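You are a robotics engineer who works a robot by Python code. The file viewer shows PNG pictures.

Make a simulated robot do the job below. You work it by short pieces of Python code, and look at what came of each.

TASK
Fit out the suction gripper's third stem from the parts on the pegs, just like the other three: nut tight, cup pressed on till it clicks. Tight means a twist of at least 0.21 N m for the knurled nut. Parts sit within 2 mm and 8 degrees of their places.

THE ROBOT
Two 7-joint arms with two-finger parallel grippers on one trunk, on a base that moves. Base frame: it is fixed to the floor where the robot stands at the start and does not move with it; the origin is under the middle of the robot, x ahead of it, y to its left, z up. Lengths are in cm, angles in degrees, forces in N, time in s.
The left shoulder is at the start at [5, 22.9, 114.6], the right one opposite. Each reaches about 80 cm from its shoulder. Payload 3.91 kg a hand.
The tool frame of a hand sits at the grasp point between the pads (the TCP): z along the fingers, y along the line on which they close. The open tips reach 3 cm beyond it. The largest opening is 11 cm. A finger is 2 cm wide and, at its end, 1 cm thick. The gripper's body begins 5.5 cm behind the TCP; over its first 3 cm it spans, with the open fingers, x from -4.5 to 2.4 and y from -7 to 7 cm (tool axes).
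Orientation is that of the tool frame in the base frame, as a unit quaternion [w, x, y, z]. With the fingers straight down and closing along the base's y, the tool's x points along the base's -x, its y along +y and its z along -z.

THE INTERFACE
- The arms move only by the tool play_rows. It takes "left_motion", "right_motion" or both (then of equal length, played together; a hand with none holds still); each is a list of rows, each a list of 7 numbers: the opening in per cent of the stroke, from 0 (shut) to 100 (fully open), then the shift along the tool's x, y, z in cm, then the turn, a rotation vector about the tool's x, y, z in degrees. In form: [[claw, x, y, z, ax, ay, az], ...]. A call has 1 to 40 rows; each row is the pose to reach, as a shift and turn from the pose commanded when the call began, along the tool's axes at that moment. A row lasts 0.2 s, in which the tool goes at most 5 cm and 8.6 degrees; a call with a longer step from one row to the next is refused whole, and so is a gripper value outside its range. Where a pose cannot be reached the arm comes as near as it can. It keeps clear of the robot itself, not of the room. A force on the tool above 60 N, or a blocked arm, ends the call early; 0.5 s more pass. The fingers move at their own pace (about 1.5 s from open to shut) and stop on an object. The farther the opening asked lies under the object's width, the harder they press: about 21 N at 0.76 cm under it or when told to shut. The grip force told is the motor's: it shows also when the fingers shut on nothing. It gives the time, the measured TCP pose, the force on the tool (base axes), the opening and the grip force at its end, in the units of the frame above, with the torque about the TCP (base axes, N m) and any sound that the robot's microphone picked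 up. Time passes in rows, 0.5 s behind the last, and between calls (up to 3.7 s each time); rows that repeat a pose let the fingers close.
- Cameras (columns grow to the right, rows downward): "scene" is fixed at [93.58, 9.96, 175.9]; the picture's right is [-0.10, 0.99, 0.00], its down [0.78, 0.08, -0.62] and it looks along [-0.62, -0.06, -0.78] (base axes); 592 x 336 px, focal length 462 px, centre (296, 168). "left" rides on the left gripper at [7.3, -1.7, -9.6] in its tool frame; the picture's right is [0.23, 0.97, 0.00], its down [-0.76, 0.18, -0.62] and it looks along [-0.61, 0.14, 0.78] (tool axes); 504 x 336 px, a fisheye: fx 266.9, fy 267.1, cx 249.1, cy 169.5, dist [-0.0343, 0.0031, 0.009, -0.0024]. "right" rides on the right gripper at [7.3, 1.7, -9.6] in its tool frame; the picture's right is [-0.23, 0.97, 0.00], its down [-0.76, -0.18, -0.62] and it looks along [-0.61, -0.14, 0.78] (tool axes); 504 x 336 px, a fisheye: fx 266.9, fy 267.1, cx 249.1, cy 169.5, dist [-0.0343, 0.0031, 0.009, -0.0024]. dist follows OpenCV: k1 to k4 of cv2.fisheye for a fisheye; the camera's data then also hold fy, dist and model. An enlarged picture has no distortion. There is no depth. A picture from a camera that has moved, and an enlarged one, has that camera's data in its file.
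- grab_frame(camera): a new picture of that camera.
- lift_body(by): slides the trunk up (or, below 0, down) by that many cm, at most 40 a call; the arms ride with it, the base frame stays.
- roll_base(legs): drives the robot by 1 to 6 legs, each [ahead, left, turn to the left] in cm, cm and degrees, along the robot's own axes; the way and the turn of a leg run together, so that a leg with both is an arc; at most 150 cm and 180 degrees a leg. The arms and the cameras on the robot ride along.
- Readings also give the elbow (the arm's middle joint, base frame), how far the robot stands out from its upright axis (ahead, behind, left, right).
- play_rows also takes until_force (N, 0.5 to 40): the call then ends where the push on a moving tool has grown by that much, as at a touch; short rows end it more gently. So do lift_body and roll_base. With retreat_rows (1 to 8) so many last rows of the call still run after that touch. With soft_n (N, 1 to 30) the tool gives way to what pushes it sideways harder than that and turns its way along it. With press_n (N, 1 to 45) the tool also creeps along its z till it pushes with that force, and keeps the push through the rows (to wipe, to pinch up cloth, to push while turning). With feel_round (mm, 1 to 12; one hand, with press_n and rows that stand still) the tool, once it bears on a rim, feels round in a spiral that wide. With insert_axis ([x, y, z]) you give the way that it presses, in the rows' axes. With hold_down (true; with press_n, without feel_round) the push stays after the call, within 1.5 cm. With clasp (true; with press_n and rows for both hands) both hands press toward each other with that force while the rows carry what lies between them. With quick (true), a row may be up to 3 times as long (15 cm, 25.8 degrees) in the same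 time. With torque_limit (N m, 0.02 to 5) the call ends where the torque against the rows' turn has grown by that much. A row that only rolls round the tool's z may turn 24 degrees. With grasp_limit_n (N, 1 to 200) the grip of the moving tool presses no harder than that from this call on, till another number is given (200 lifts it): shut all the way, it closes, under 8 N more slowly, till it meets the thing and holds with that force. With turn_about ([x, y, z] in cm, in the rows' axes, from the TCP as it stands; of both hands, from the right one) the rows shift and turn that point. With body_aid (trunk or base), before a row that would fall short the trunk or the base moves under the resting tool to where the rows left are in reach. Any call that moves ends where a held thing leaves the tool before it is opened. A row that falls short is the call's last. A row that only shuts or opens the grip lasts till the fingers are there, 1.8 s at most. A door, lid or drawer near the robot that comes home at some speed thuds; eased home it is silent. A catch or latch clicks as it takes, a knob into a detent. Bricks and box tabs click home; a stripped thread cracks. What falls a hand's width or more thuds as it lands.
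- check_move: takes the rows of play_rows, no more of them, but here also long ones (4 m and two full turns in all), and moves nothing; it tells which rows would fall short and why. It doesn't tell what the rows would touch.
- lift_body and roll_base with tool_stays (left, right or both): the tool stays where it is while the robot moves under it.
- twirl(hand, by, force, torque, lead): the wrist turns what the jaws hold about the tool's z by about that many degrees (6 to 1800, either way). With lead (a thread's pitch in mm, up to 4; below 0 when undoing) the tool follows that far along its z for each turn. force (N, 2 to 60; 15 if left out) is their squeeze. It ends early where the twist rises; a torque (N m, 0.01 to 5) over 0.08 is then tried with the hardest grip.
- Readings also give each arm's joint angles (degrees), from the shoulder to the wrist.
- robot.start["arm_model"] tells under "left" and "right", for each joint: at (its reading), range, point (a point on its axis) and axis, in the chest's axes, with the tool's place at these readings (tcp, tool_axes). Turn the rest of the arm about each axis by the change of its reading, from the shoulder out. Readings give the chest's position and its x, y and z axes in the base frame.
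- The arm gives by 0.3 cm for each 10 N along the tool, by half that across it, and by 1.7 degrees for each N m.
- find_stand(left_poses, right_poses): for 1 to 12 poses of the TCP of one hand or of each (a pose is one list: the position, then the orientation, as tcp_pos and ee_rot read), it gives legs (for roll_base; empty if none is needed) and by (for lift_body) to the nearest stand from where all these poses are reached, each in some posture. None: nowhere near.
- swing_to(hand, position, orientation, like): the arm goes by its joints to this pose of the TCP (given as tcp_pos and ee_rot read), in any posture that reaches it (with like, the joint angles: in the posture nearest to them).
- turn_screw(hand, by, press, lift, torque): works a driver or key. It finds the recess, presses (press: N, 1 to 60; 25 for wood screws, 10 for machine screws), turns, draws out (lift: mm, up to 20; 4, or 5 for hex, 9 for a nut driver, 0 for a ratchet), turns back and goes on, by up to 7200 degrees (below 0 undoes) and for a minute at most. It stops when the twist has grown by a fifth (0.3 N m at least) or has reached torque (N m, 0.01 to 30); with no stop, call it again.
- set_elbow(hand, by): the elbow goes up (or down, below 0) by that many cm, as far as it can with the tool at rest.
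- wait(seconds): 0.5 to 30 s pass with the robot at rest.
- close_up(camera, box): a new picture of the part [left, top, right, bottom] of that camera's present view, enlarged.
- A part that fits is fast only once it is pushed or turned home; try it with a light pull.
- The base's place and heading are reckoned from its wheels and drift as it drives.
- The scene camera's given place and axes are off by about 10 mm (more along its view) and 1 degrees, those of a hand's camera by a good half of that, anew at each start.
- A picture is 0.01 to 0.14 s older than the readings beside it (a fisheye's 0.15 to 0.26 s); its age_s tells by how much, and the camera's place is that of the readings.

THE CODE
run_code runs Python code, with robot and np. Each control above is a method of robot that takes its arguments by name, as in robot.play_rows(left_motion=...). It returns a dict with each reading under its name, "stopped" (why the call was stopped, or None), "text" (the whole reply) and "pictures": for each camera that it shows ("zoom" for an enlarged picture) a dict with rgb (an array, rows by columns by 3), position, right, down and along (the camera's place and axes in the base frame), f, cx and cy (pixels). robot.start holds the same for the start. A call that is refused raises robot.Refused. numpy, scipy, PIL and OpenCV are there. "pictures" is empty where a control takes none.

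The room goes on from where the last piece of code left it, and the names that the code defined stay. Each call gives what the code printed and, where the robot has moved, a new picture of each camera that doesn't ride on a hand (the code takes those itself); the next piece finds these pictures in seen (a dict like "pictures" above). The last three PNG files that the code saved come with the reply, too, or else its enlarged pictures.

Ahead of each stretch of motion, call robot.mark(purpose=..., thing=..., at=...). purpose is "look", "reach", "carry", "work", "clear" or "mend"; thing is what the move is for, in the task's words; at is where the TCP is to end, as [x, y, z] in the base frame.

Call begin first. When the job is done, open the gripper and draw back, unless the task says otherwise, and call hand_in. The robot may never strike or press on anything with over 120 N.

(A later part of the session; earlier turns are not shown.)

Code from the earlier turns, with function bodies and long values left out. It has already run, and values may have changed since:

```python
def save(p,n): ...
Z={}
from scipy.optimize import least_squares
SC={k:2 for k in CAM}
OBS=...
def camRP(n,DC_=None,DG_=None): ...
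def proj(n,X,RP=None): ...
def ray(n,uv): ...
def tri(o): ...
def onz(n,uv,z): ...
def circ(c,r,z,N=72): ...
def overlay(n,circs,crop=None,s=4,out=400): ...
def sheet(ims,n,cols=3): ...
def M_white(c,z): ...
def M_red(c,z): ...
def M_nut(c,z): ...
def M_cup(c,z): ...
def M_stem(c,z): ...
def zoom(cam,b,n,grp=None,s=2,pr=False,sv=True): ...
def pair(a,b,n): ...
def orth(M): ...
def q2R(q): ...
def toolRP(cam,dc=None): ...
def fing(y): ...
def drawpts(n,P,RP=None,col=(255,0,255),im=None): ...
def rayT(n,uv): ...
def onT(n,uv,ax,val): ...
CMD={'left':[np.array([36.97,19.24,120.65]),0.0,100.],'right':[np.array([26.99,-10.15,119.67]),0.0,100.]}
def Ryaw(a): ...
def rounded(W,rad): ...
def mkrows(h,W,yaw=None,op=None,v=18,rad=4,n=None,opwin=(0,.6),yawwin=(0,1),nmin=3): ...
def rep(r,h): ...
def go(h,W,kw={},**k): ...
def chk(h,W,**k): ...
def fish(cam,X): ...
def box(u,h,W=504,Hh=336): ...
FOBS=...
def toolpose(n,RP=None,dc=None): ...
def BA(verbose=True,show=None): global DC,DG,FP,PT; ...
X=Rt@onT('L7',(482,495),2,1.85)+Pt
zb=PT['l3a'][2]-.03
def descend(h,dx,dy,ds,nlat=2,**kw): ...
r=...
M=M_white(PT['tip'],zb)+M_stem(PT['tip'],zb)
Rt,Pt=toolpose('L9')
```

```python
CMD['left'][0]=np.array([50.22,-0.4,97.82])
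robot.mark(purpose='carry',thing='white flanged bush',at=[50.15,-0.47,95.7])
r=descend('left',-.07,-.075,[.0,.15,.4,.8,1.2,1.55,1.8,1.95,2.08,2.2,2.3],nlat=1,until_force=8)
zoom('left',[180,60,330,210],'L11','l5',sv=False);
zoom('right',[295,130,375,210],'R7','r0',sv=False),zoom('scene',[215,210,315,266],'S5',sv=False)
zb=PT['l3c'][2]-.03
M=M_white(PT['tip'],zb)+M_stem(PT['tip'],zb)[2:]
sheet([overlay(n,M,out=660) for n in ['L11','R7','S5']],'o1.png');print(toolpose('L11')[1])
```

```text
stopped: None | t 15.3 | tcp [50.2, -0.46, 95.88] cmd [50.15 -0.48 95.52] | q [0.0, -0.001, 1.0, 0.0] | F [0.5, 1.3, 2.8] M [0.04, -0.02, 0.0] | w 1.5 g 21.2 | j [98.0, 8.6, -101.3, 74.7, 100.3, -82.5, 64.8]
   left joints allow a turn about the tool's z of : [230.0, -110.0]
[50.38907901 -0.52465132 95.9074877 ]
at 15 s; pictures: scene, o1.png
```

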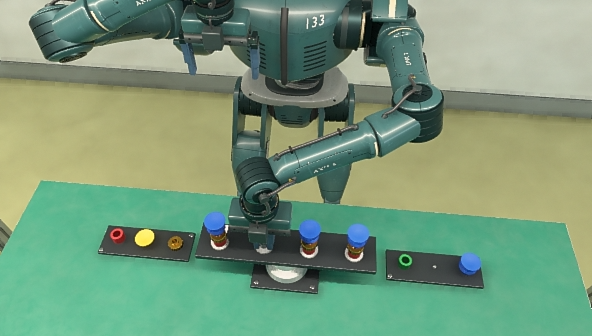

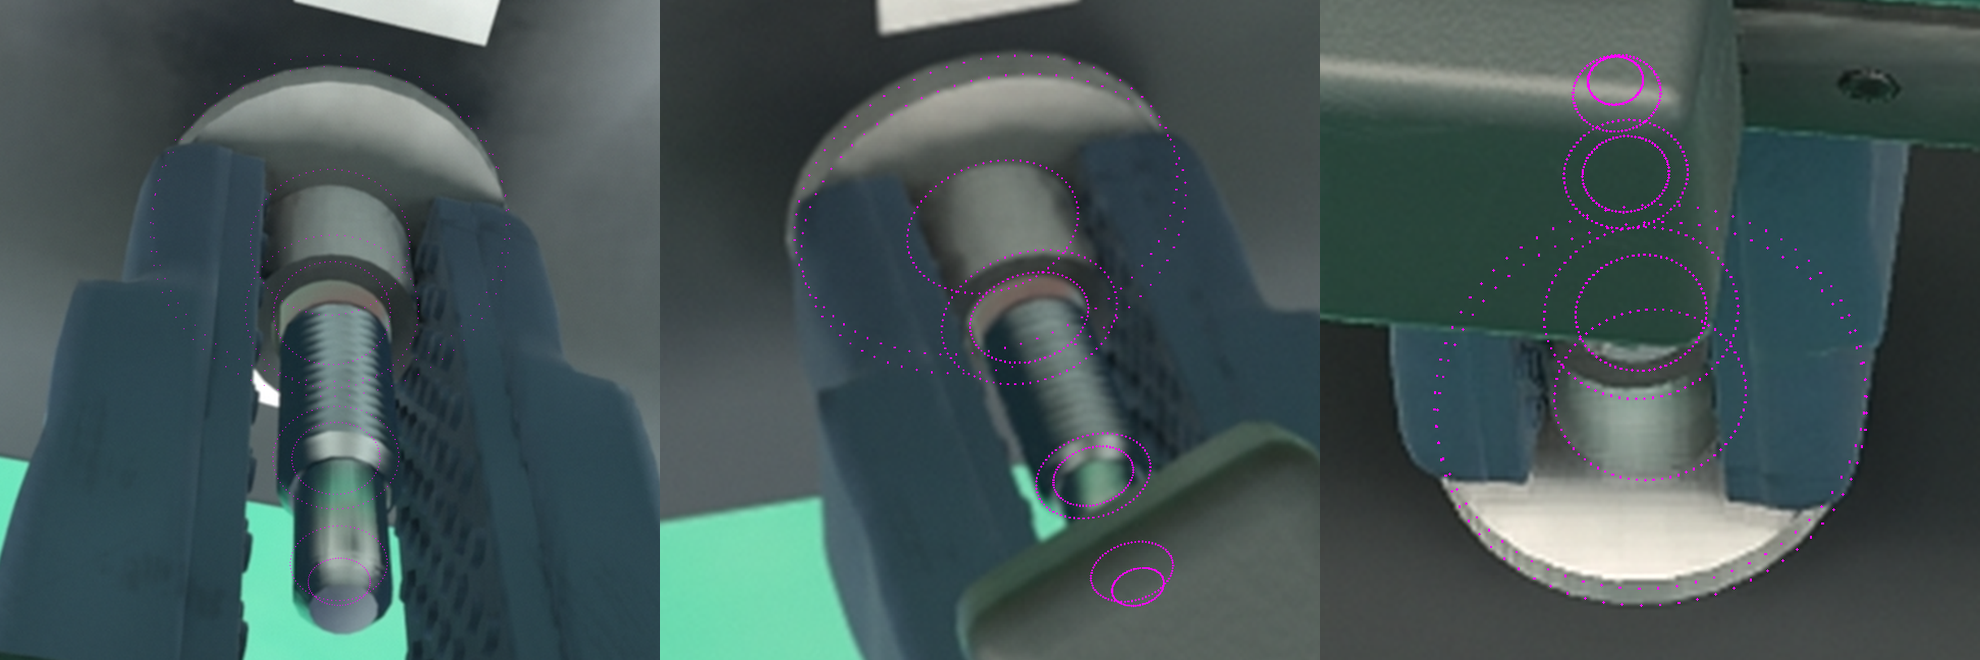

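```python
Rt,Pt=toolpose('L4')
print('rail far',Rt.T@(tri(dict(R4=(641,652),S2=(354,185)))-Pt))
Rt,Pt=toolpose('L6')
print('rail far',Rt.T@(tri(dict(R5=(384,748),S3=(250,238)))-Pt))
P,d=ray('R5',(460,614));P=Rt.T@(P-Pt);d=Rt.T@d;P2,d2=rayT('L8',(50,667))
t=np.linalg.lstsq(np.c_[d,-d2],P2-P,rcond=None)[0];print('rail near',P+d*t[0],P2+d2*t[1])
for z in [-10.5,-11,-11.5,-12,-12.5]:
    print(z,[(Rt.T@(onz(n,uv,Pt[2]-z)-Pt)).round(2) for n,uv in [('S3',(686,129)),('S3',(944,121)),('R5',(682,778))]])
CMD['left'][0]=np.array([50.15,-0.475,95.76])
T=[48.25,41.6,96.5]
robot.mark(purpose='clear',thing='white flanged bush',at=T)
CMD['left'][2]=30.
rows,end=mkrows('left',[[50.15,-0.475,107],[48.25,41.6,107],T],op=55,rad=[5,8],v=20,opwin=(.15,.6))
r=robot.play_rows(left_motion=[[30.,0,0,0,0,0,0]]+rows);CMD['left']=end;rep(r,'left')
zoom('left',[170,40,320,190],'L12','l6');zoom('left',[60,0,370,200],'L13','l6');zoom('right',[245,125,375,215],'R8','r0');print(toolpose('L12')[1])
```

```text
rail far [-2.25439748 -5.47833481 -5.46031892]
rail far [-2.18412275 -5.52235483 -5.3322996 ]
rail near [ 2.40385082 -5.53765987 -5.45014327] [ 2.24574352 -5.51418782 -5.59545155]
-10.5 [array([ -2.96,  -1.33, -10.5 ]), array([ -2.55,   1.88, -10.51]), array([ -0.3 ,  -3.31, -10.49])]
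-11 [array([ -3.25,  -1.48, -11.  ]), array([ -2.83,   1.7 , -11.01]), array([  0.19,  -4.  , -10.99])]
-11.5 [array([ -3.53,  -1.64, -11.5 ]), array([ -3.12,   1.52, -11.51]), array([  0.68,  -4.69, -11.49])]
-12 [array([ -3.81,  -1.8 , -12.  ]), array([ -3.4 ,   1.34, -12.01]), array([  1.16,  -5.38, -11.99])]
-12.5 [array([ -4.09,  -1.96, -12.5 ]), array([ -3.68,   1.16, -12.51]), array([  1.65,  -6.07, -12.49])]
stopped: None | t 20.3 | tcp [48.09, 41.69, 96.43] cmd [48.25 41.6  96.5 ] | q [0.002, 0.0, 1.0, 0.002] | F [-0.2, 0.1, -0.4] M [0.0, 0.0, -0.04] | w 6.11 g 0.1 | j [99.9, 66.0, -101.8, 87.3, 93.9, -87.4, 20.9]
   left joints allow a turn about the tool's z of : [190.0, -150.0]
[48.39353403 41.55773763 96.37911474]
at 20 s; pictures: scene, L12.png, L13.png, R8.png
```

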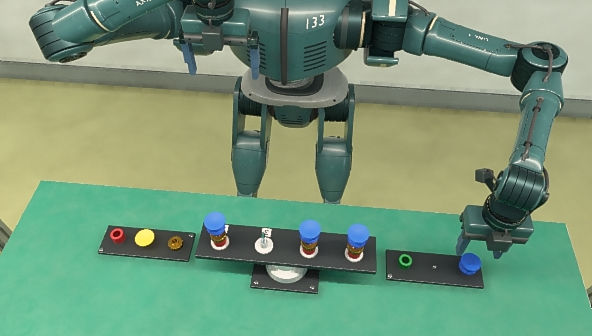

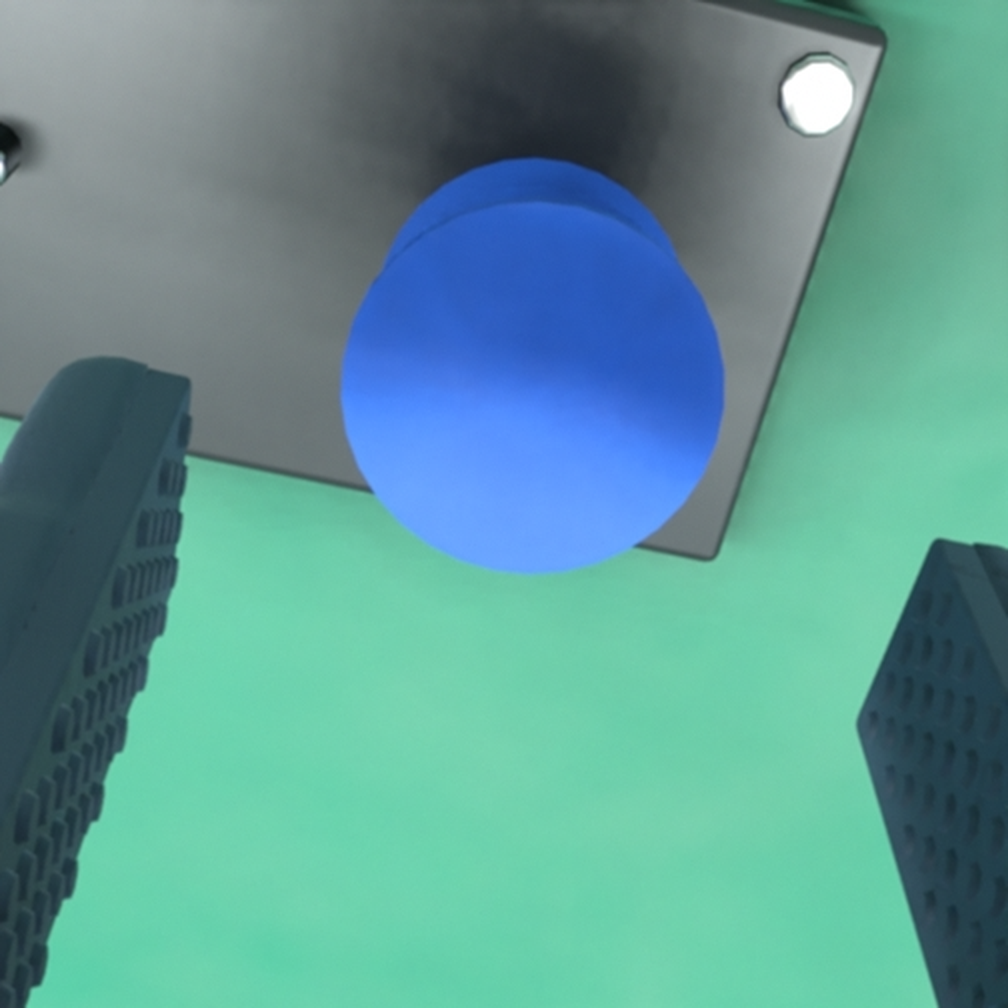

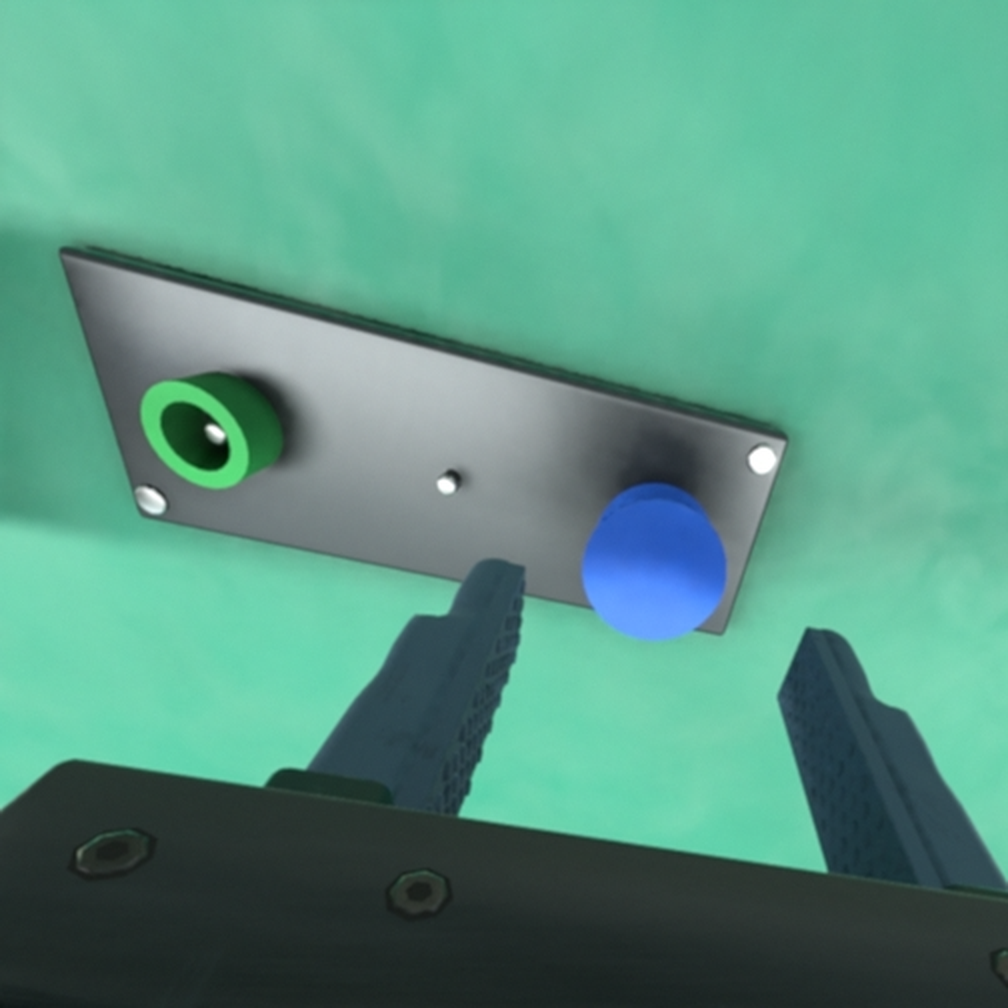

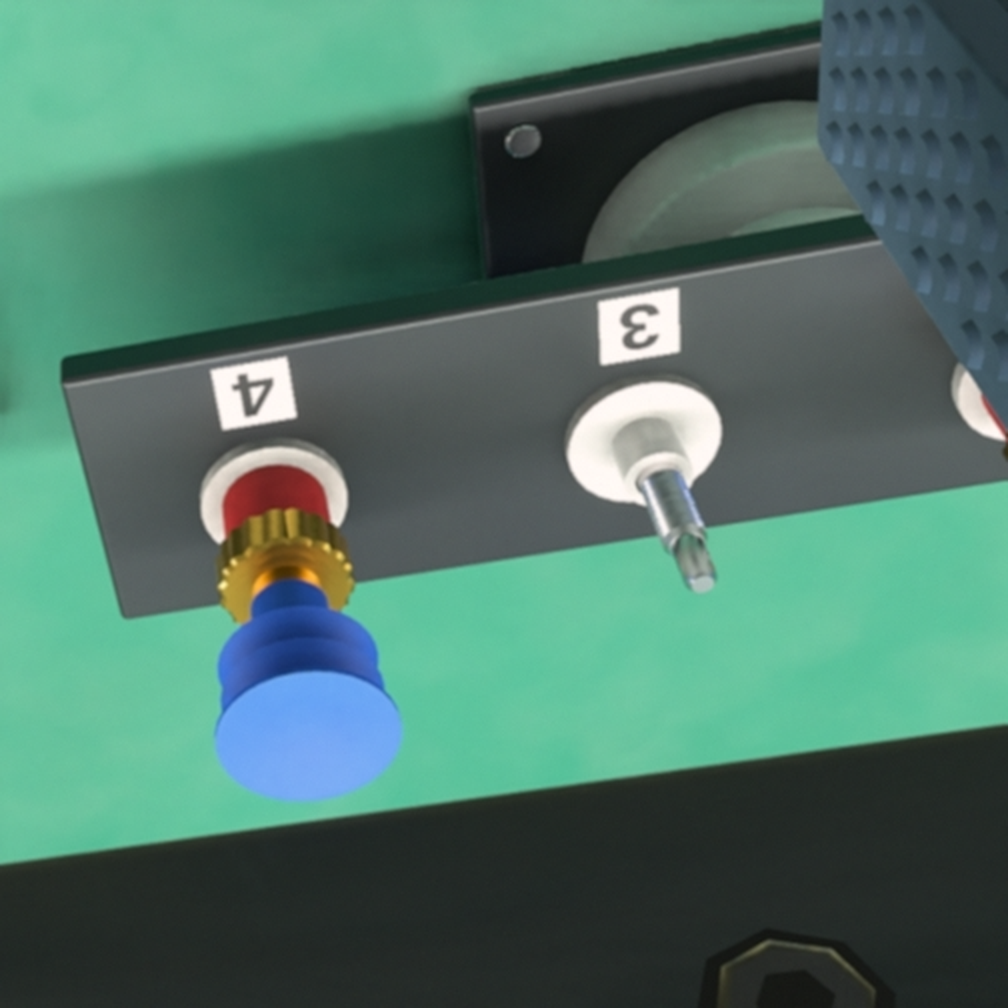

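```python
print(PT['red'],PT['nut'])
T=[47.85,-33.5,94.6]
chk('right',[[47.85,-33.5,100],T],op=41)
robot.mark(purpose='reach',thing='red spacer',at=T)
r=go('right',[[47.85,-33.5,100],T],op=41)
zoom('right',[180,30,330,180],'R9','r1');zoom('right',[130,0,440,200],'R10','r1');print(toolpose('R9')[1])
```

```text
[ 47.85164625 -33.5071784   87.67528573] [ 48.21189094 -20.56482545  87.34652721]
15 every row is in reach
stopped: None | t 23.7 | tcp [47.95, -33.57, 94.45] cmd [ 47.85 -33.5   94.6 ] | q [0.002, -0.001, 1.0, 0.001] | F [-0.3, 0.1, 0.0] M [0.0, -0.02, 0.0] | w 4.55 g 0.0 | j [90.0, 60.6, -92.0, 94.9, 89.8, -87.8, 34.2]
   right joints allow a turn about the tool's z of : [130.0, -200.0]
[ 48.00797183 -33.63058214  94.58518253]
at 24 s; pictures: scene, R9.png, R10.png
```

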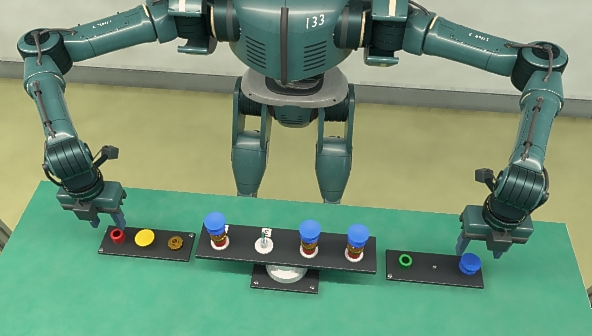

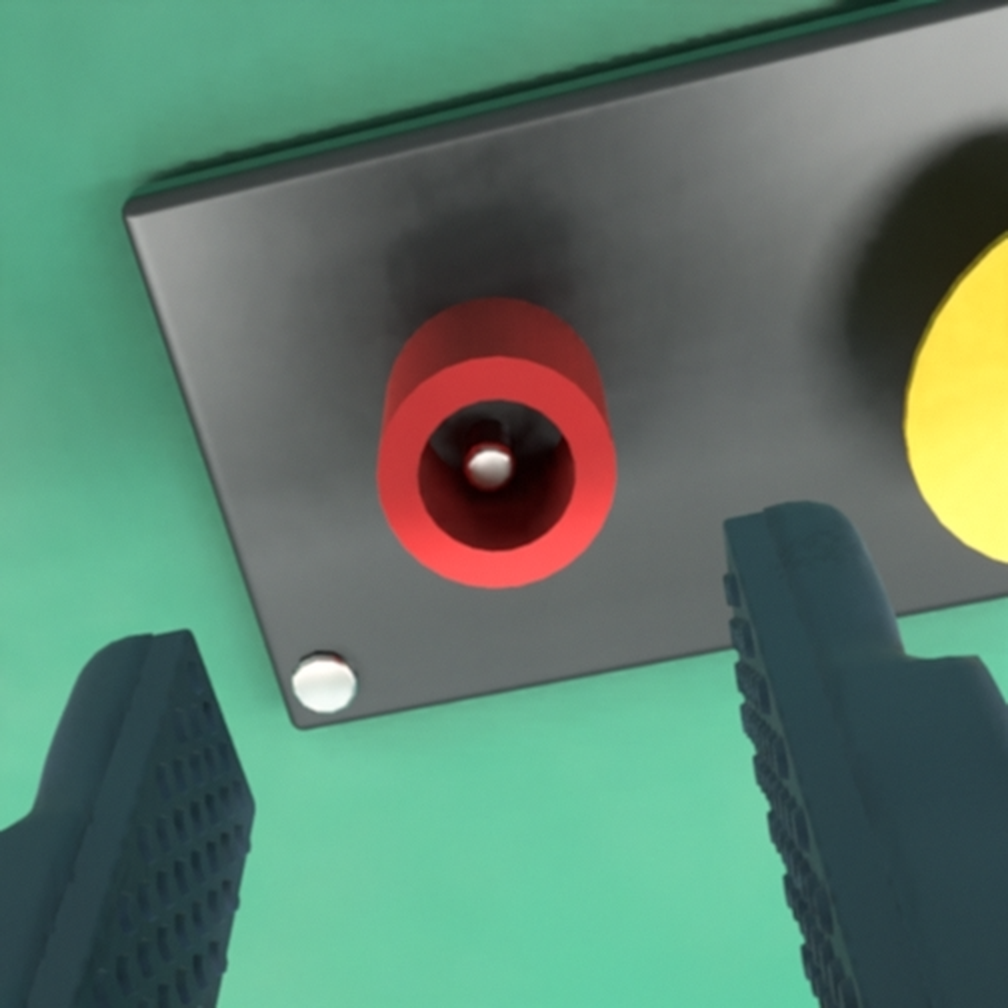

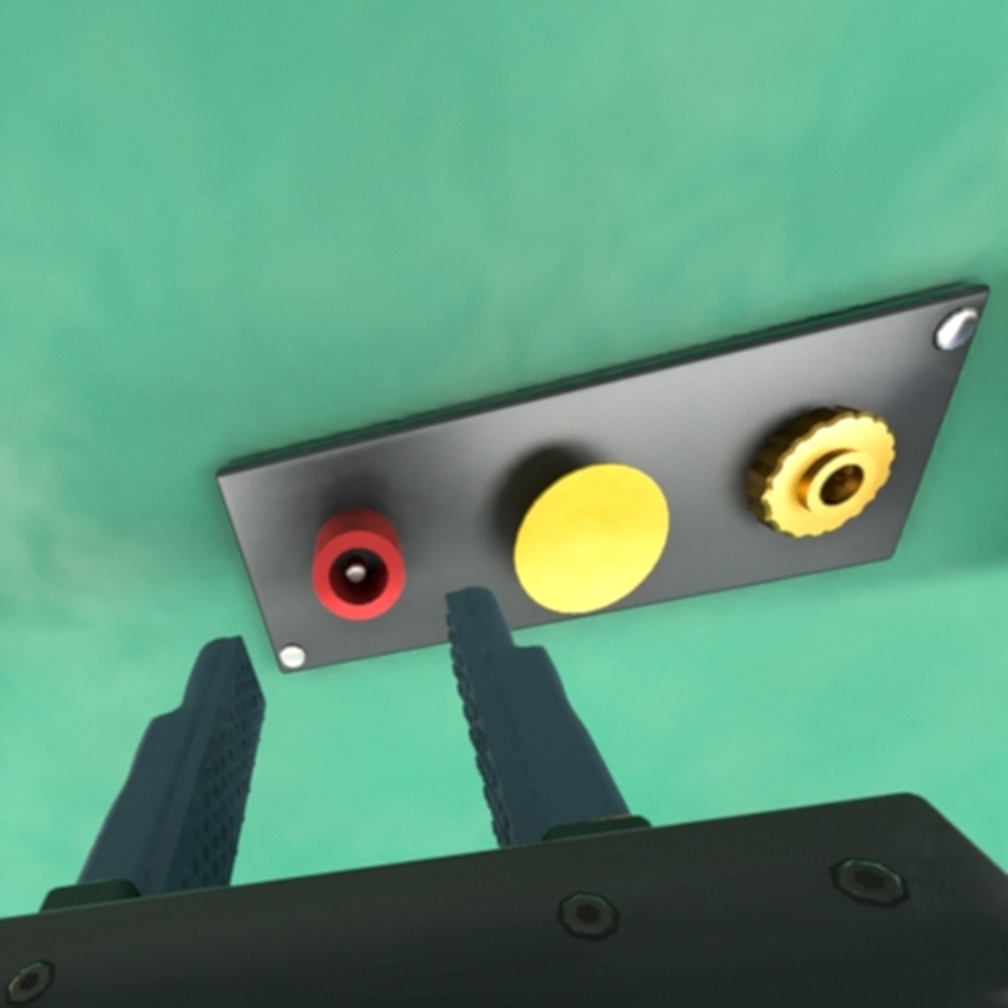

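```python
OBS['red'].update(R9=(497,475),R10=(359,575));OBS['sD'].update(R9=(324,683),R10=(292,657));OBS['yellow']['R10']=(591,539);OBS['nut']['R10']=(841,486);OBS['sC']['R10']=(957,329)
OBS['nut']['c']=(451,159.5)
OBS['blue'].update(L12=(533,394));OBS['sB'].update(L12=(817,95),L13=(762,459));OBS['sA']['L13']=(150,500);OBS['green']['L13']=(196,435)
FOBS+=[('R9',(190,627),'right','R9',1,-1,4.55),('R9',(257,806),'right','R9',-1,-1,4.55),('R9',(723,519),'right','R9',1,1,4.55),('L12',(190,377),'left','L12',1,-1,6.11),('L12',(936,537),'left','L12',1,1,6.11),('L12',(855,724),'left','L12',-1,1,6.11)]
BA(show=['red','nut','blue','tip','sD','sC','sB','l3c','cup4'])
Rt,Pt=toolpose('R9');print(Pt,Rt.round(4),PT['red']-Pt)
Rt,Pt=toolpose('L12');print(Pt,Rt.round(4),PT['blue']-Pt)
```

```text
cost 68.18103034351242 335 FP [0.   0.98 3.   0.09] [0.02 0.   0.05 0.01]
scene [-0.03  0.69 -0.11 -0.79  0.33  0.28] [0.18 0.33 0.15 0.21 0.1  0.06]
left [-0.16  0.63  0.93 -0.27 -0.04  0.43] [0.03 0.06 0.05 0.18 0.11 0.06]
right [-0.02  0.36  0.54 -0.3  -0.18 -0.79] [0.04 0.06 0.05 0.19 0.12 0.07]
l0 [-0.01 -0.13 -0.15 -0.01 -0.11  0.11]
l1 [ 0.08 -0.02  0.05  0.07  0.02 -0.02]
l3 [-0.07 -0.04  0.1  -0.05  0.22 -0.03]
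l4 [ 0.03  0.06 -0.13  0.01 -0.05  0.01]
l6 [-0.12  0.08  0.03 -0.05  0.03 -0.01]
r0 [ 0.09  0.13  0.01 -0.04 -0.07 -0.07]
r1 [-0.01 -0.09  0.07  0.02  0.02  0.  ]
[[1.0, -1.0], [-1.0, -0.0], [-3.0, -1.0], [1.0, 3.0], [0.0, 1.0], [2.0, -2.0], [-1.0, -1.0], [1.0, -0.0], [-1.0, -1.0], [0.0, 0.0], [-0.0, 1.0], [-2.0, 2.0], [-2.0, 3.0], [5.0, -4.0], [2.0, -4.0], [1.0, 2.0], [0.0, 2.0], [-1.0, -1.0], [1.0, -0.0], [-2.0, 1.0], [-2.0, 2.0], [1.0, -0.0], [1.0, -0.0], [-0.0, -1.0], [1.0, 1.0]]
red [ 47.86 -33.42  87.63] [0.08 0.08 0.09] {'c': [0.3, 0.0], 'L3': [0.2, 0.3], 'R2': [-1.4, -0.4], 'R9': [0.3, -0.1], 'R10': [-0.4, 1.1]}
nut [ 48.24 -20.53  87.31] [0.07 0.07 0.09] {'c': [-1.1, 0.5], 'R2': [0.2, -0.2], 'L3': [0.1, 1.5], 'L8': [0.2, -0.9], 'R10': [1.1, -1.5]}
blue [48.3  41.54 89.66] [0.07 0.07 0.09] {'d': [-1.1, -0.7], 'R3': [-1.3, 0.5], 'L5': [0.8, 1.2], 'L12': [0.7, -0.0]}
tip [50.28 -0.51 97.83] [0.06 0.05 0.08] {'e': [-0.6, 0.3], 'R1': [0.7, 1.5], 'L9': [0.2, -0.5]}
sD [ 50.93 -36.39  85.77] [0.08 0.09 0.09] {'c': [-0.1, 0.3], 'R2': [0.7, 0.4], 'L3': [-0.2, -0.2], 'R9': [-0.3, -0.2], 'R10': [0.2, -1.3]}
sC [ 45.55 -17.74  85.76] [0.07 0.06 0.09] {'c': [0.3, -0.2], 'R2': [-0.8, 0.0], 'L3': [-0.3, -0.3], 'L8': [0.5, 0.9], 'R10': [0.1, 0.2]}
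sB [45.63 44.32 85.75] [0.08 0.08 0.09] {'L1': [-1.0, 0.3], 'R3': [0.5, -0.7], 'L5': [1.4, 0.6], 'L12': [-0.2, -0.1], 'L13': [-0.3, 0.2]}
l3c [48.02  0.41 92.34] [0.06 0.05 0.08] {'e': [-0.2, 0.2], 'R1': [-0.2, -0.5], 'L3': [-0.4, -0.3], 'L8': [-0.7, -1.6], 'L9': [0.3, 0.5]}
cup4 [ 50.21  -9.53 100.6 ] [0.06 0.06 0.08] {'a': [-0.1, -0.5], 'R1': [-1.1, -1.1], 'L3': [-0.4, 0.3], 'L8': [1.5, 2.1]}
[ 47.99118752 -33.71514975  94.65151842] [[-1.     -0.0046  0.0049]
 [-0.0046  1.      0.0019]
 [-0.0048  0.002  -1.    ]] [-0.13030123  0.29526892 -7.01750895]
[48.26677881 41.63324366 96.39975197] [[-1.      0.0023  0.0025]
 [ 0.0024  0.9999  0.0027]
 [-0.0025  0.0027 -0.9999]] [ 0.02939716 -0.09806869 -6.73999812]
at 24 s; pictures: none, as the robot has not moved
```

```python
T=[47.73,-33.23,89.2]
robot.mark(purpose='reach',thing='red spacer',at=T)
rows,end=mkrows('right',[[T[0],T[1],92],T],v=8,rad=1.5)
rows.append([0.]+rows[-1][1:]);end[2]=0.
r=robot.play_rows(right_motion=rows);CMD['right']=end;rep(r,'right')
zoom('right',[180,60,330,210],'R11','r2');print(toolpose('R11')[1])
```

```text
stopped: None | t 26.0 | tcp [47.71, -33.28, 89.21] cmd [ 47.73 -33.23  89.2 ] | q [0.002, -0.001, 1.0, 0.002] | F [0.7, 0.1, -0.4] M [0.04, 0.03, 0.0] | w 2.49 g 21.0 | j [85.8, 59.9, -95.8, 94.6, 87.1, -80.5, 34.9]
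   right joints allow a turn about the tool's z of : [130.0, -200.0]
[ 47.5932973  -33.30675392  89.18435978]
at 26 s; pictures: scene, R11.png
```

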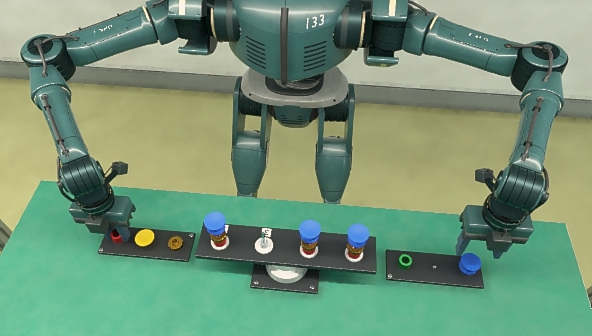

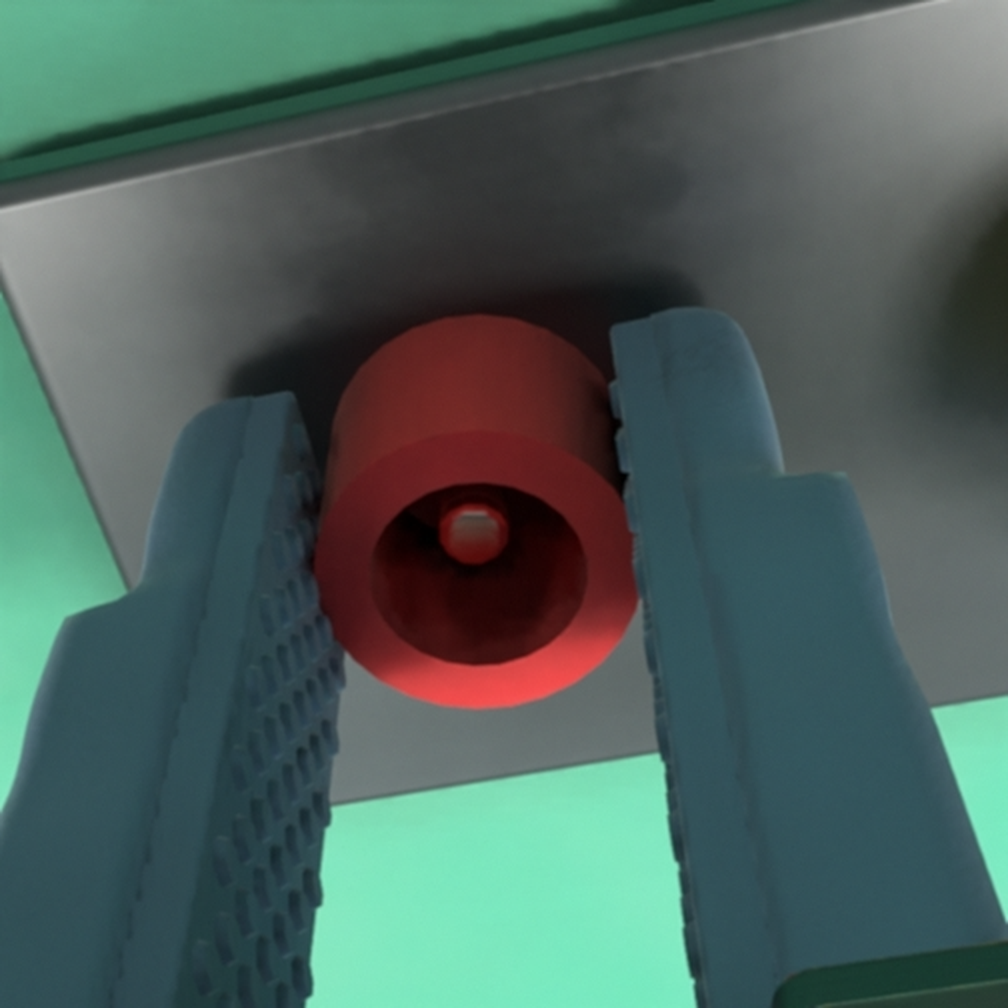

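```python
print(onT('R11',(479,574),2,1.58),np.linalg.norm(onT('R11',(479,432),2,1.58)-onT('R11',(479,709),2,1.58)))
def go_tail(h,W,tail,kw={},**k):
    rows,end=mkrows(h,W,**k);last=rows[-1]
    for d in tail: rows.append(last[:3]+[last[3]+d]+last[4:])
    end[0]=end[0]-[0,0,tail[-1]]
    print(robot.check_move(**{h+'_motion':rows})['text'])
    r=robot.play_rows(**{h+'_motion':rows},**kw);CMD[h]=end;rep(r,h);return r
T=[50.2,-0.42,103]
robot.mark(purpose='carry',thing='red spacer',at=[50.2,-0.42,100.2])
r=go_tail('right',[[47.73,-33.23,107.3],[T[0],T[1],107.3],T],[.6,1.2,1.8,2.4,2.8],rad=[11,3.5],v=18)
zoom('right',[180,60,330,210],'R12','r3');zoom('right',[60,0,440,230],'R13','r3');zoom('scene',[215,200,315,256],'S6');print(toolpose('R12')[1])
```

```text
[-0.22331839 -0.00251512  1.58      ] 2.626345457765653
every row is in reach
stopped: None | t 30.8 | tcp [50.15, -0.34, 100.16] cmd [ 50.2   -0.42 100.2 ] | q [-0.002, -0.001, 1.0, 0.001] | F [-0.3, -0.9, 0.1] M [0.03, 0.0, -0.01] | w 2.49 g 21.8 | j [96.8, 10.6, -91.3, 75.4, 96.6, -91.6, 64.7]
   right joints allow a turn about the tool's z of : [110.0, -230.0]
[ 50.04337959  -0.38996672 100.12619516]
at 31 s; pictures: scene, R12.png, R13.png, S6.png
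```

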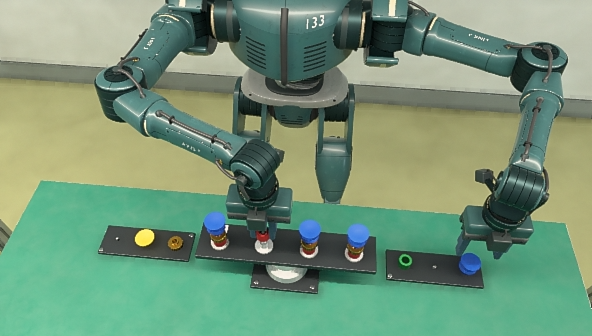

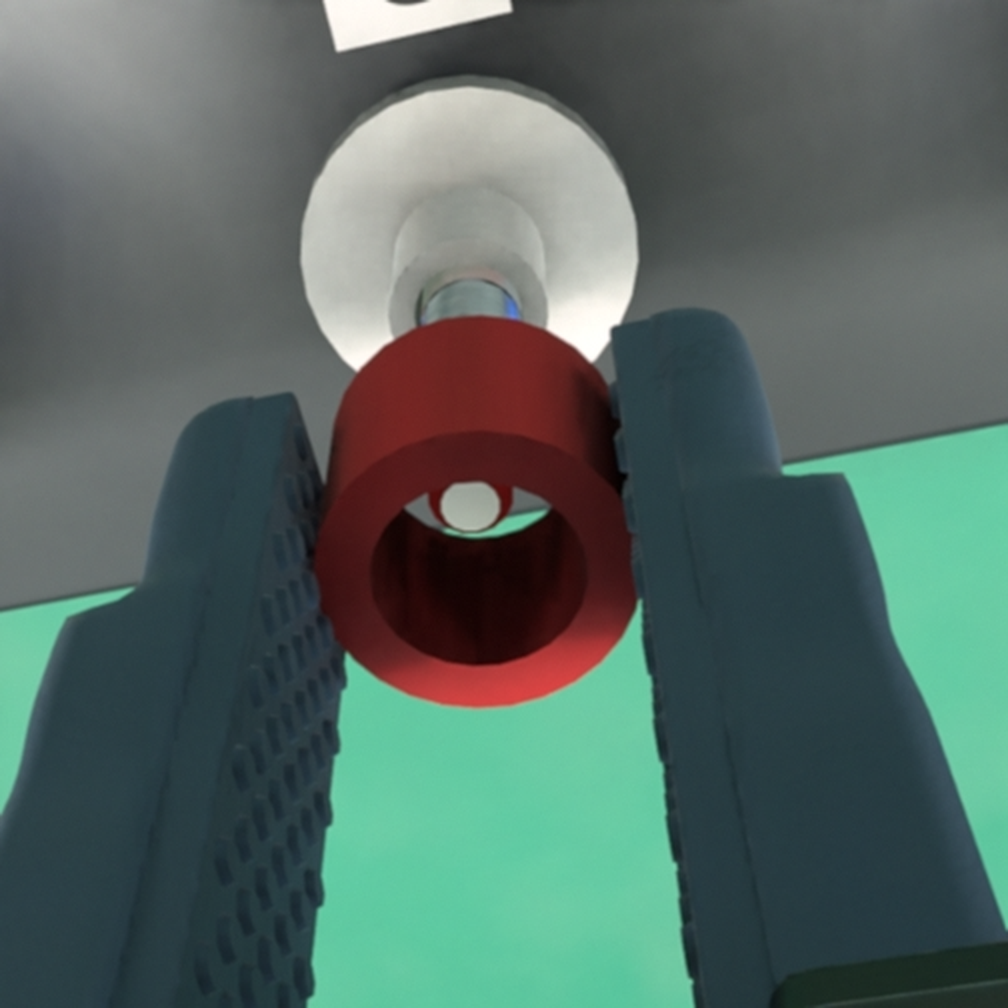

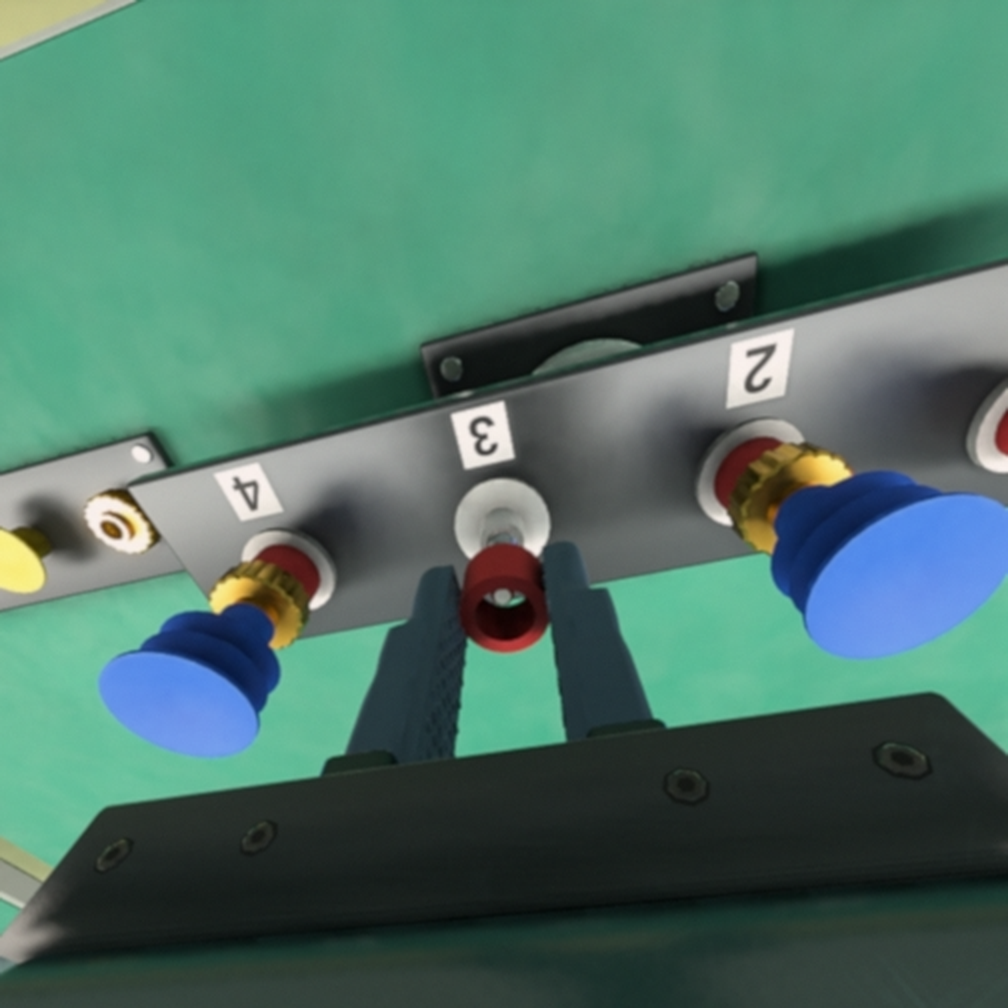

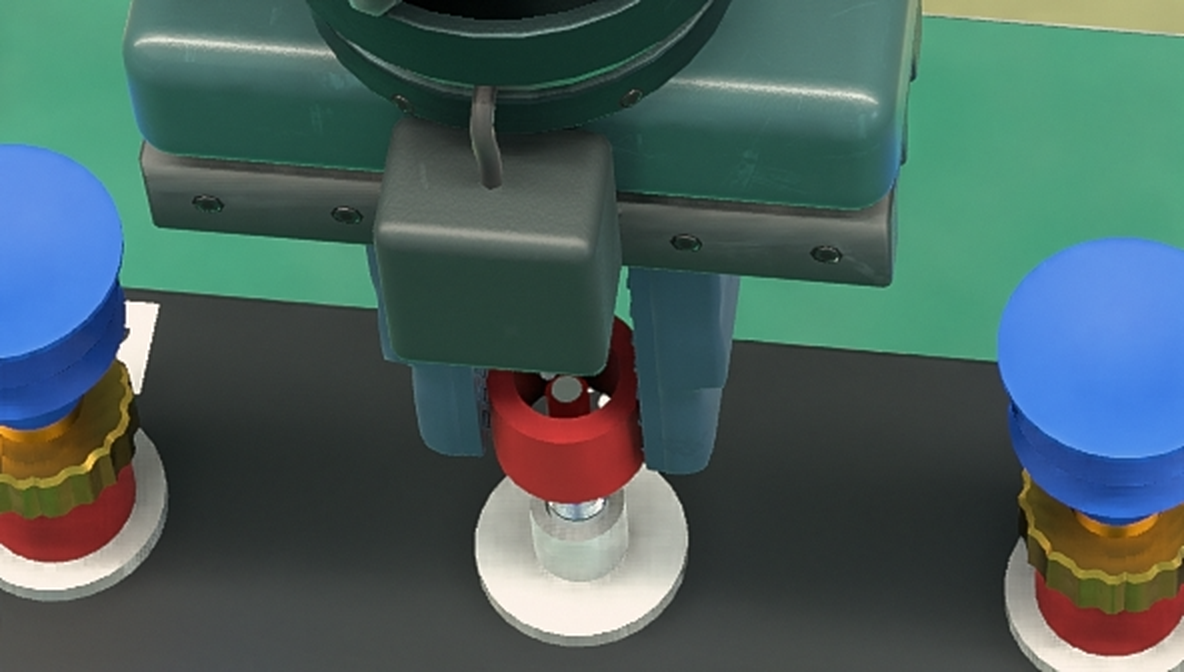

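```python
from scipy.ndimage import map_coordinates,gaussian_filter
def backz(n,uv,z,RP=None):
    R,P=camRP(n) if RP is None else RP;p=Z[n];uv=np.asarray(uv)/SC[n]
    d=np.stack([(uv[...,0]-p['cx'])/p['f'],(uv[...,1]-p['cy'])/p['f'],np.ones(uv.shape[:-1])],-1)@R.T
    return P+d*((z-P[2])/d[...,2])[...,None]
def fitc(n,c,r,z,ang=(0,360),w=.12,RP=None,fixr=False):
    img=gaussian_filter(Z[n]['rgb'].astype(float),(.7,.7,0));c=np.array(c[:2],float);r0=r
    for it in range(3):
        t=np.radians(np.linspace(*ang,90));rr=r+np.linspace(-w,w,41)
        X=np.stack([c[0]+np.cos(t)[:,None]*rr,c[1]+np.sin(t)[:,None]*rr,np.full((90,41),z)],-1)
        uv=proj(n,X,RP)/SC[n]-.5
        v=np.stack([map_coordinates(img[...,k],[uv[...,1],uv[...,0]],order=3,mode='nearest') for k in range(3)],-1)
        g=np.linalg.norm(np.gradient(v,axis=1),axis=-1);E=X[np.arange(90),g.argmax(1),:2]
        s=least_squares(lambda x:np.linalg.norm(E-x[:2],axis=1)-(r0 if fixr else x[2]),[*c,r],loss='cauchy',f_scale=.01)
        c,r=s.x[:2],(r0 if fixr else s.x[2]);w=max(.05,w*.6)
    return np.array([*c,z]),r,float(np.mean(np.abs(s.fun)<.02))
for k,uv in dict(l3a=(450,413),l3b=(504,400),l4a=(213,473),l4b=(260,462),l4c=(282,511),l4d=(239,522),cup4=(179,703),sC=(141,454)).items(): OBS[k]['R13']=uv
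OBS['tip'].update(R12=(470,506),S6=(567,389));OBS['l3c']['R12']=(513,12);OBS['l3d']['R12']=(337,52)
def refine(k,r):
    for n,uv in list(OBS[k].items()):
        c,rr,q=fitc(n,backz(n,uv,PT[k][2]),r,PT[k][2]);u=proj(n,c)
        print(k,n,(u-uv).round(1),round(rr,3),round(q,2))
        if q>.55: OBS[k][n]=tuple(u)
for k,r_ in dict(cup1=2,cup2=2,cup4=2,blue=2,yellow=2,green=.84,red=.84,white=.54).items(): refine(k,r_)
BA(show=['red','nut','blue','tip','l3c','cup4','cup2'])
Rt,Pt=toolpose('R12');print(Pt,Rt.round(4),PT['tip']-Pt)
zb=PT['l3c'][2]-.03
print('flange',fitc('R12',PT['tip'],1.8,zb+.3,(60,300)),fitc('S6',PT['tip'],1.8,zb+.3,(-110,110)),fitc('R8',PT['tip'],1.8,zb+.3,(30,330)))
for z in [1.5,1.6,1.7]:
    X=Rt@onT('R12',(479,574),2,z)+Pt
    print(z,fitc('R12',X,.84,X[2]),fitc('S6',X,.84,X[2],(-80,80),fixr=True))
```

```text
cup1 b [0.1 0.5] 2.009 0.98
cup1 L2 [-0.1  5.2] 2.022 0.91
cup2 b [-0.1 -0.8] 2.008 0.99
cup2 e [ 0.3 -1.6] 2.006 1.0
cup2 L2 [-3.5  4.9] 2.023 0.77
cup2 L8 [-0.7  6.3] 2.014 0.88
cup4 a [-0.3 -0.5] 2.01 0.96
cup4 R1 [-0.2  4. ] 2.016 0.9
cup4 L3 [-0.6  3.8] 2.024 0.78
cup4 L8 [3.5 9.4] 2.02 0.91
cup4 R13 [2.  6.5] 2.017 0.83
blue d [ 0.4 -0.3] 2.006 0.99
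blue R3 [0.2 3.6] 2.017 0.71
blue L5 [-0.1  5.3] 2.019 0.81
blue L12 [-0.1  8.3] 2.004 0.96
yellow c [-0.4 -0.7] 2.015 0.91
yellow R2 [-0.1  2.6] 2.026 1.0
yellow L3 [-1.5  2.6] 2.024 0.83
yellow R10 [-0.9  5.4] 2.036 0.99
green d [-0.4  0.3] 0.852 1.0
green L1 [0.6 0.9] 0.841 0.91
green R3 [0.6 1.6] 0.825 1.0
green L5 [-3.8  3.2] 0.843 1.0
green L13 [-0.3  2.4] 0.841 0.92
red c [0.1 1.3] 0.85 1.0
red L3 [1.3 1.4] 0.832 0.98
red R2 [-1.9 -0.1] 0.842 0.68
red R9 [-0.5  2.9] 0.856 1.0
red R10 [-0.4  2.4] 0.84 1.0
white d [1.1 0.5] 0.527 1.0
white f [-0.   0.5] 0.535 0.99
white L1 [1.2 1.5] 0.52 0.96
white R3 [0.8 1. ] 0.511 0.96
white L4 [-0.1  0.2] 0.535 0.93
white L5 [ 0.5 -0.6] 0.518 0.83
cost 51.253062294668695 365 FP [0.   0.98 3.   0.09] [0.02 0.   0.05 0.01]
scene [-0.03  1.06 -0.2  -0.56  0.33  0.25] [0.16 0.31 0.15 0.19 0.1  0.06]
left [-0.15  0.6   0.91 -0.42 -0.08  0.42] [0.03 0.05 0.05 0.17 0.1  0.06]
right [-0.03  0.35  0.54 -0.36 -0.15 -0.78] [0.03 0.06 0.05 0.17 0.11 0.06]
l0 [-0.01 -0.1  -0.17 -0.04  0.01  0.11]
l1 [ 0.05  0.01  0.02  0.05  0.01 -0.02]
l3 [-0.17 -0.06  0.08 -0.    0.05 -0.04]
l4 [ 0.01  0.07 -0.08  0.01 -0.03  0.  ]
l6 [-0.15  0.06  0.05 -0.02  0.06 -0.01]
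r0 [ 0.08  0.13 -0.01 -0.05 -0.05 -0.03]
r1 [-0.04 -0.06  0.09  0.01  0.   -0.  ]
r3 [ 0.24 -0.06 -0.01  0.01 -0.04 -0.02]
[[1.0, -0.0], [-0.0, -0.0], [-3.0, -1.0], [1.0, 2.0], [-0.0, 1.0], [2.0, -2.0], [-1.0, -1.0], [1.0, -0.0], [-1.0, -1.0], [0.0, 0.0], [-0.0, 1.0], [-2.0, 1.0], [-2.0, 3.0], [5.0, -3.0], [2.0, -4.0], [1.0, 1.0], [1.0, 1.0], [0.0, -0.0], [2.0, 0.0], [-2.0, 1.0], [-2.0, 2.0], [1.0, -0.0], [1.0, -0.0], [-0.0, -1.0], [1.0, 0.0]]
red [ 47.9  -33.41  87.62] [0.07 0.08 0.08] {'c': [0.0, -0.2], 'L3': [0.2, 0.0], 'R2': [0.4, -0.2], 'R9': [-0.1, 0.2], 'R10': [-0.3, -0.1]}
nut [ 48.24 -20.5   87.34] [0.07 0.06 0.08] {'c': [-0.8, 0.4], 'R2': [0.2, -0.4], 'L3': [0.1, 1.7], 'L8': [0.1, -0.8], 'R10': [0.9, -1.1]}
blue [48.33 41.53 89.77] [0.07 0.07 0.08] {'d': [-1.0, -0.2], 'R3': [-0.2, 0.2], 'L5': [0.4, -0.1], 'L12': [0.4, 0.3]}
tip [50.3  -0.48 97.81] [0.05 0.04 0.07] {'e': [-0.2, 0.4], 'R1': [0.5, 1.5], 'L9': [0.2, -0.3], 'R12': [-0.2, -0.2], 'S6': [-0.2, -0.0]}
l3c [48.    0.43 92.34] [0.06 0.04 0.07] {'e': [-0.1, -0.2], 'R1': [-0.3, -0.7], 'L3': [-0.5, -0.3], 'L8': [-0.2, -1.1], 'L9': [0.1, 0.5], 'R12': [0.2, 0.0]}
cup4 [ 50.3   -9.5  100.67] [0.06 0.05 0.07] {'a': [0.0, 0.1], 'R1': [0.2, -0.2], 'L3': [0.2, -0.2], 'L8': [-0.5, -0.2], 'R13': [0.0, 0.4]}
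cup2 [ 50.31   8.53 100.66] [0.05 0.04 0.07] {'b': [-0.1, -0.0], 'e': [-0.1, -0.0], 'L2': [0.2, -0.1], 'L8': [0.1, 0.3]}
[ 50.28750272  -0.44751259 100.11841617] [[-0.9999 -0.0024 -0.0024]
 [-0.0025  1.      0.001 ]
 [ 0.0023  0.0009 -1.    ]] [ 0.01090861 -0.03691522 -2.31014016]
flange (array([50.31623138, -0.52720905, 92.61229301]), np.float64(1.814369201848594), 1.0) (array([50.22835799, -0.53118727, 92.61229301]), np.float64(1.8083709381384496), 1.0) (array([50.34325683, -0.51283957, 92.61229301]), np.float64(1.8179361739660345), 0.9444444444444444)
1.5 (array([50.49358598, -0.44870075, 98.61804074]), np.float64(0.8634116742556924), 0.9333333333333333) (array([50.47236888, -0.41956517, 98.61804074]), 0.84, 0.8777777777777778)
1.6 (array([50.55689479, -0.46238676, 98.51788338]), np.float64(0.871005885825978), 0.9444444444444444) (array([50.41645084, -0.43246487, 98.51788338]), 0.84, 0.9)
1.7 (array([50.620048  , -0.47627352, 98.41772601]), np.float64(0.8791462003561453), 0.9444444444444444) (array([50.36018479, -0.44707524, 98.41772601]), 0.84, 0.8666666666666667)
at 31 s; pictures: none, as the robot has not moved
```

```python
robot.mark(purpose='carry',thing='red spacer',at=[50.0,-0.51,96.2])
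r=descend('right',-.2,-.09,[.4,.9,1.4,1.85,2.2,2.45,2.65,2.9,3.2,3.5,3.72,3.88,4.0,4.1],until_force=8)
zoom('right',[180,60,330,210],'R14','r4');zoom('scene',[215,210,315,266],'S7',sv=False);print(toolpose('R14')[1])
zb=92.36
M=M_white(PT['tip'],zb)[:2]+M_red(PT['tip'],zb+.3)+M_stem(PT['tip'],zb)[2:]
sheet([overlay(n,M,out=660) for n in ['R14','S7']],'o1.png',2)
```

```text
stopped: None | t 33.9 | tcp [49.99, -0.48, 96.3] cmd [50.   -0.51 96.1 ] | q [0.001, 0.0, 1.0, 0.001] | F [-1.1, -1.6, 6.0] M [-0.04, -0.02, 0.02] | w 2.49 g 21.1 | j [93.0, 11.3, -92.9, 76.9, 93.4, -88.3, 65.4]
   right joints allow a turn about the tool's z of : [110.0, -230.0]
[50.06636899 -0.58473443 96.24747499]
at 34 s; pictures: scene, R14.png, o1.png
```

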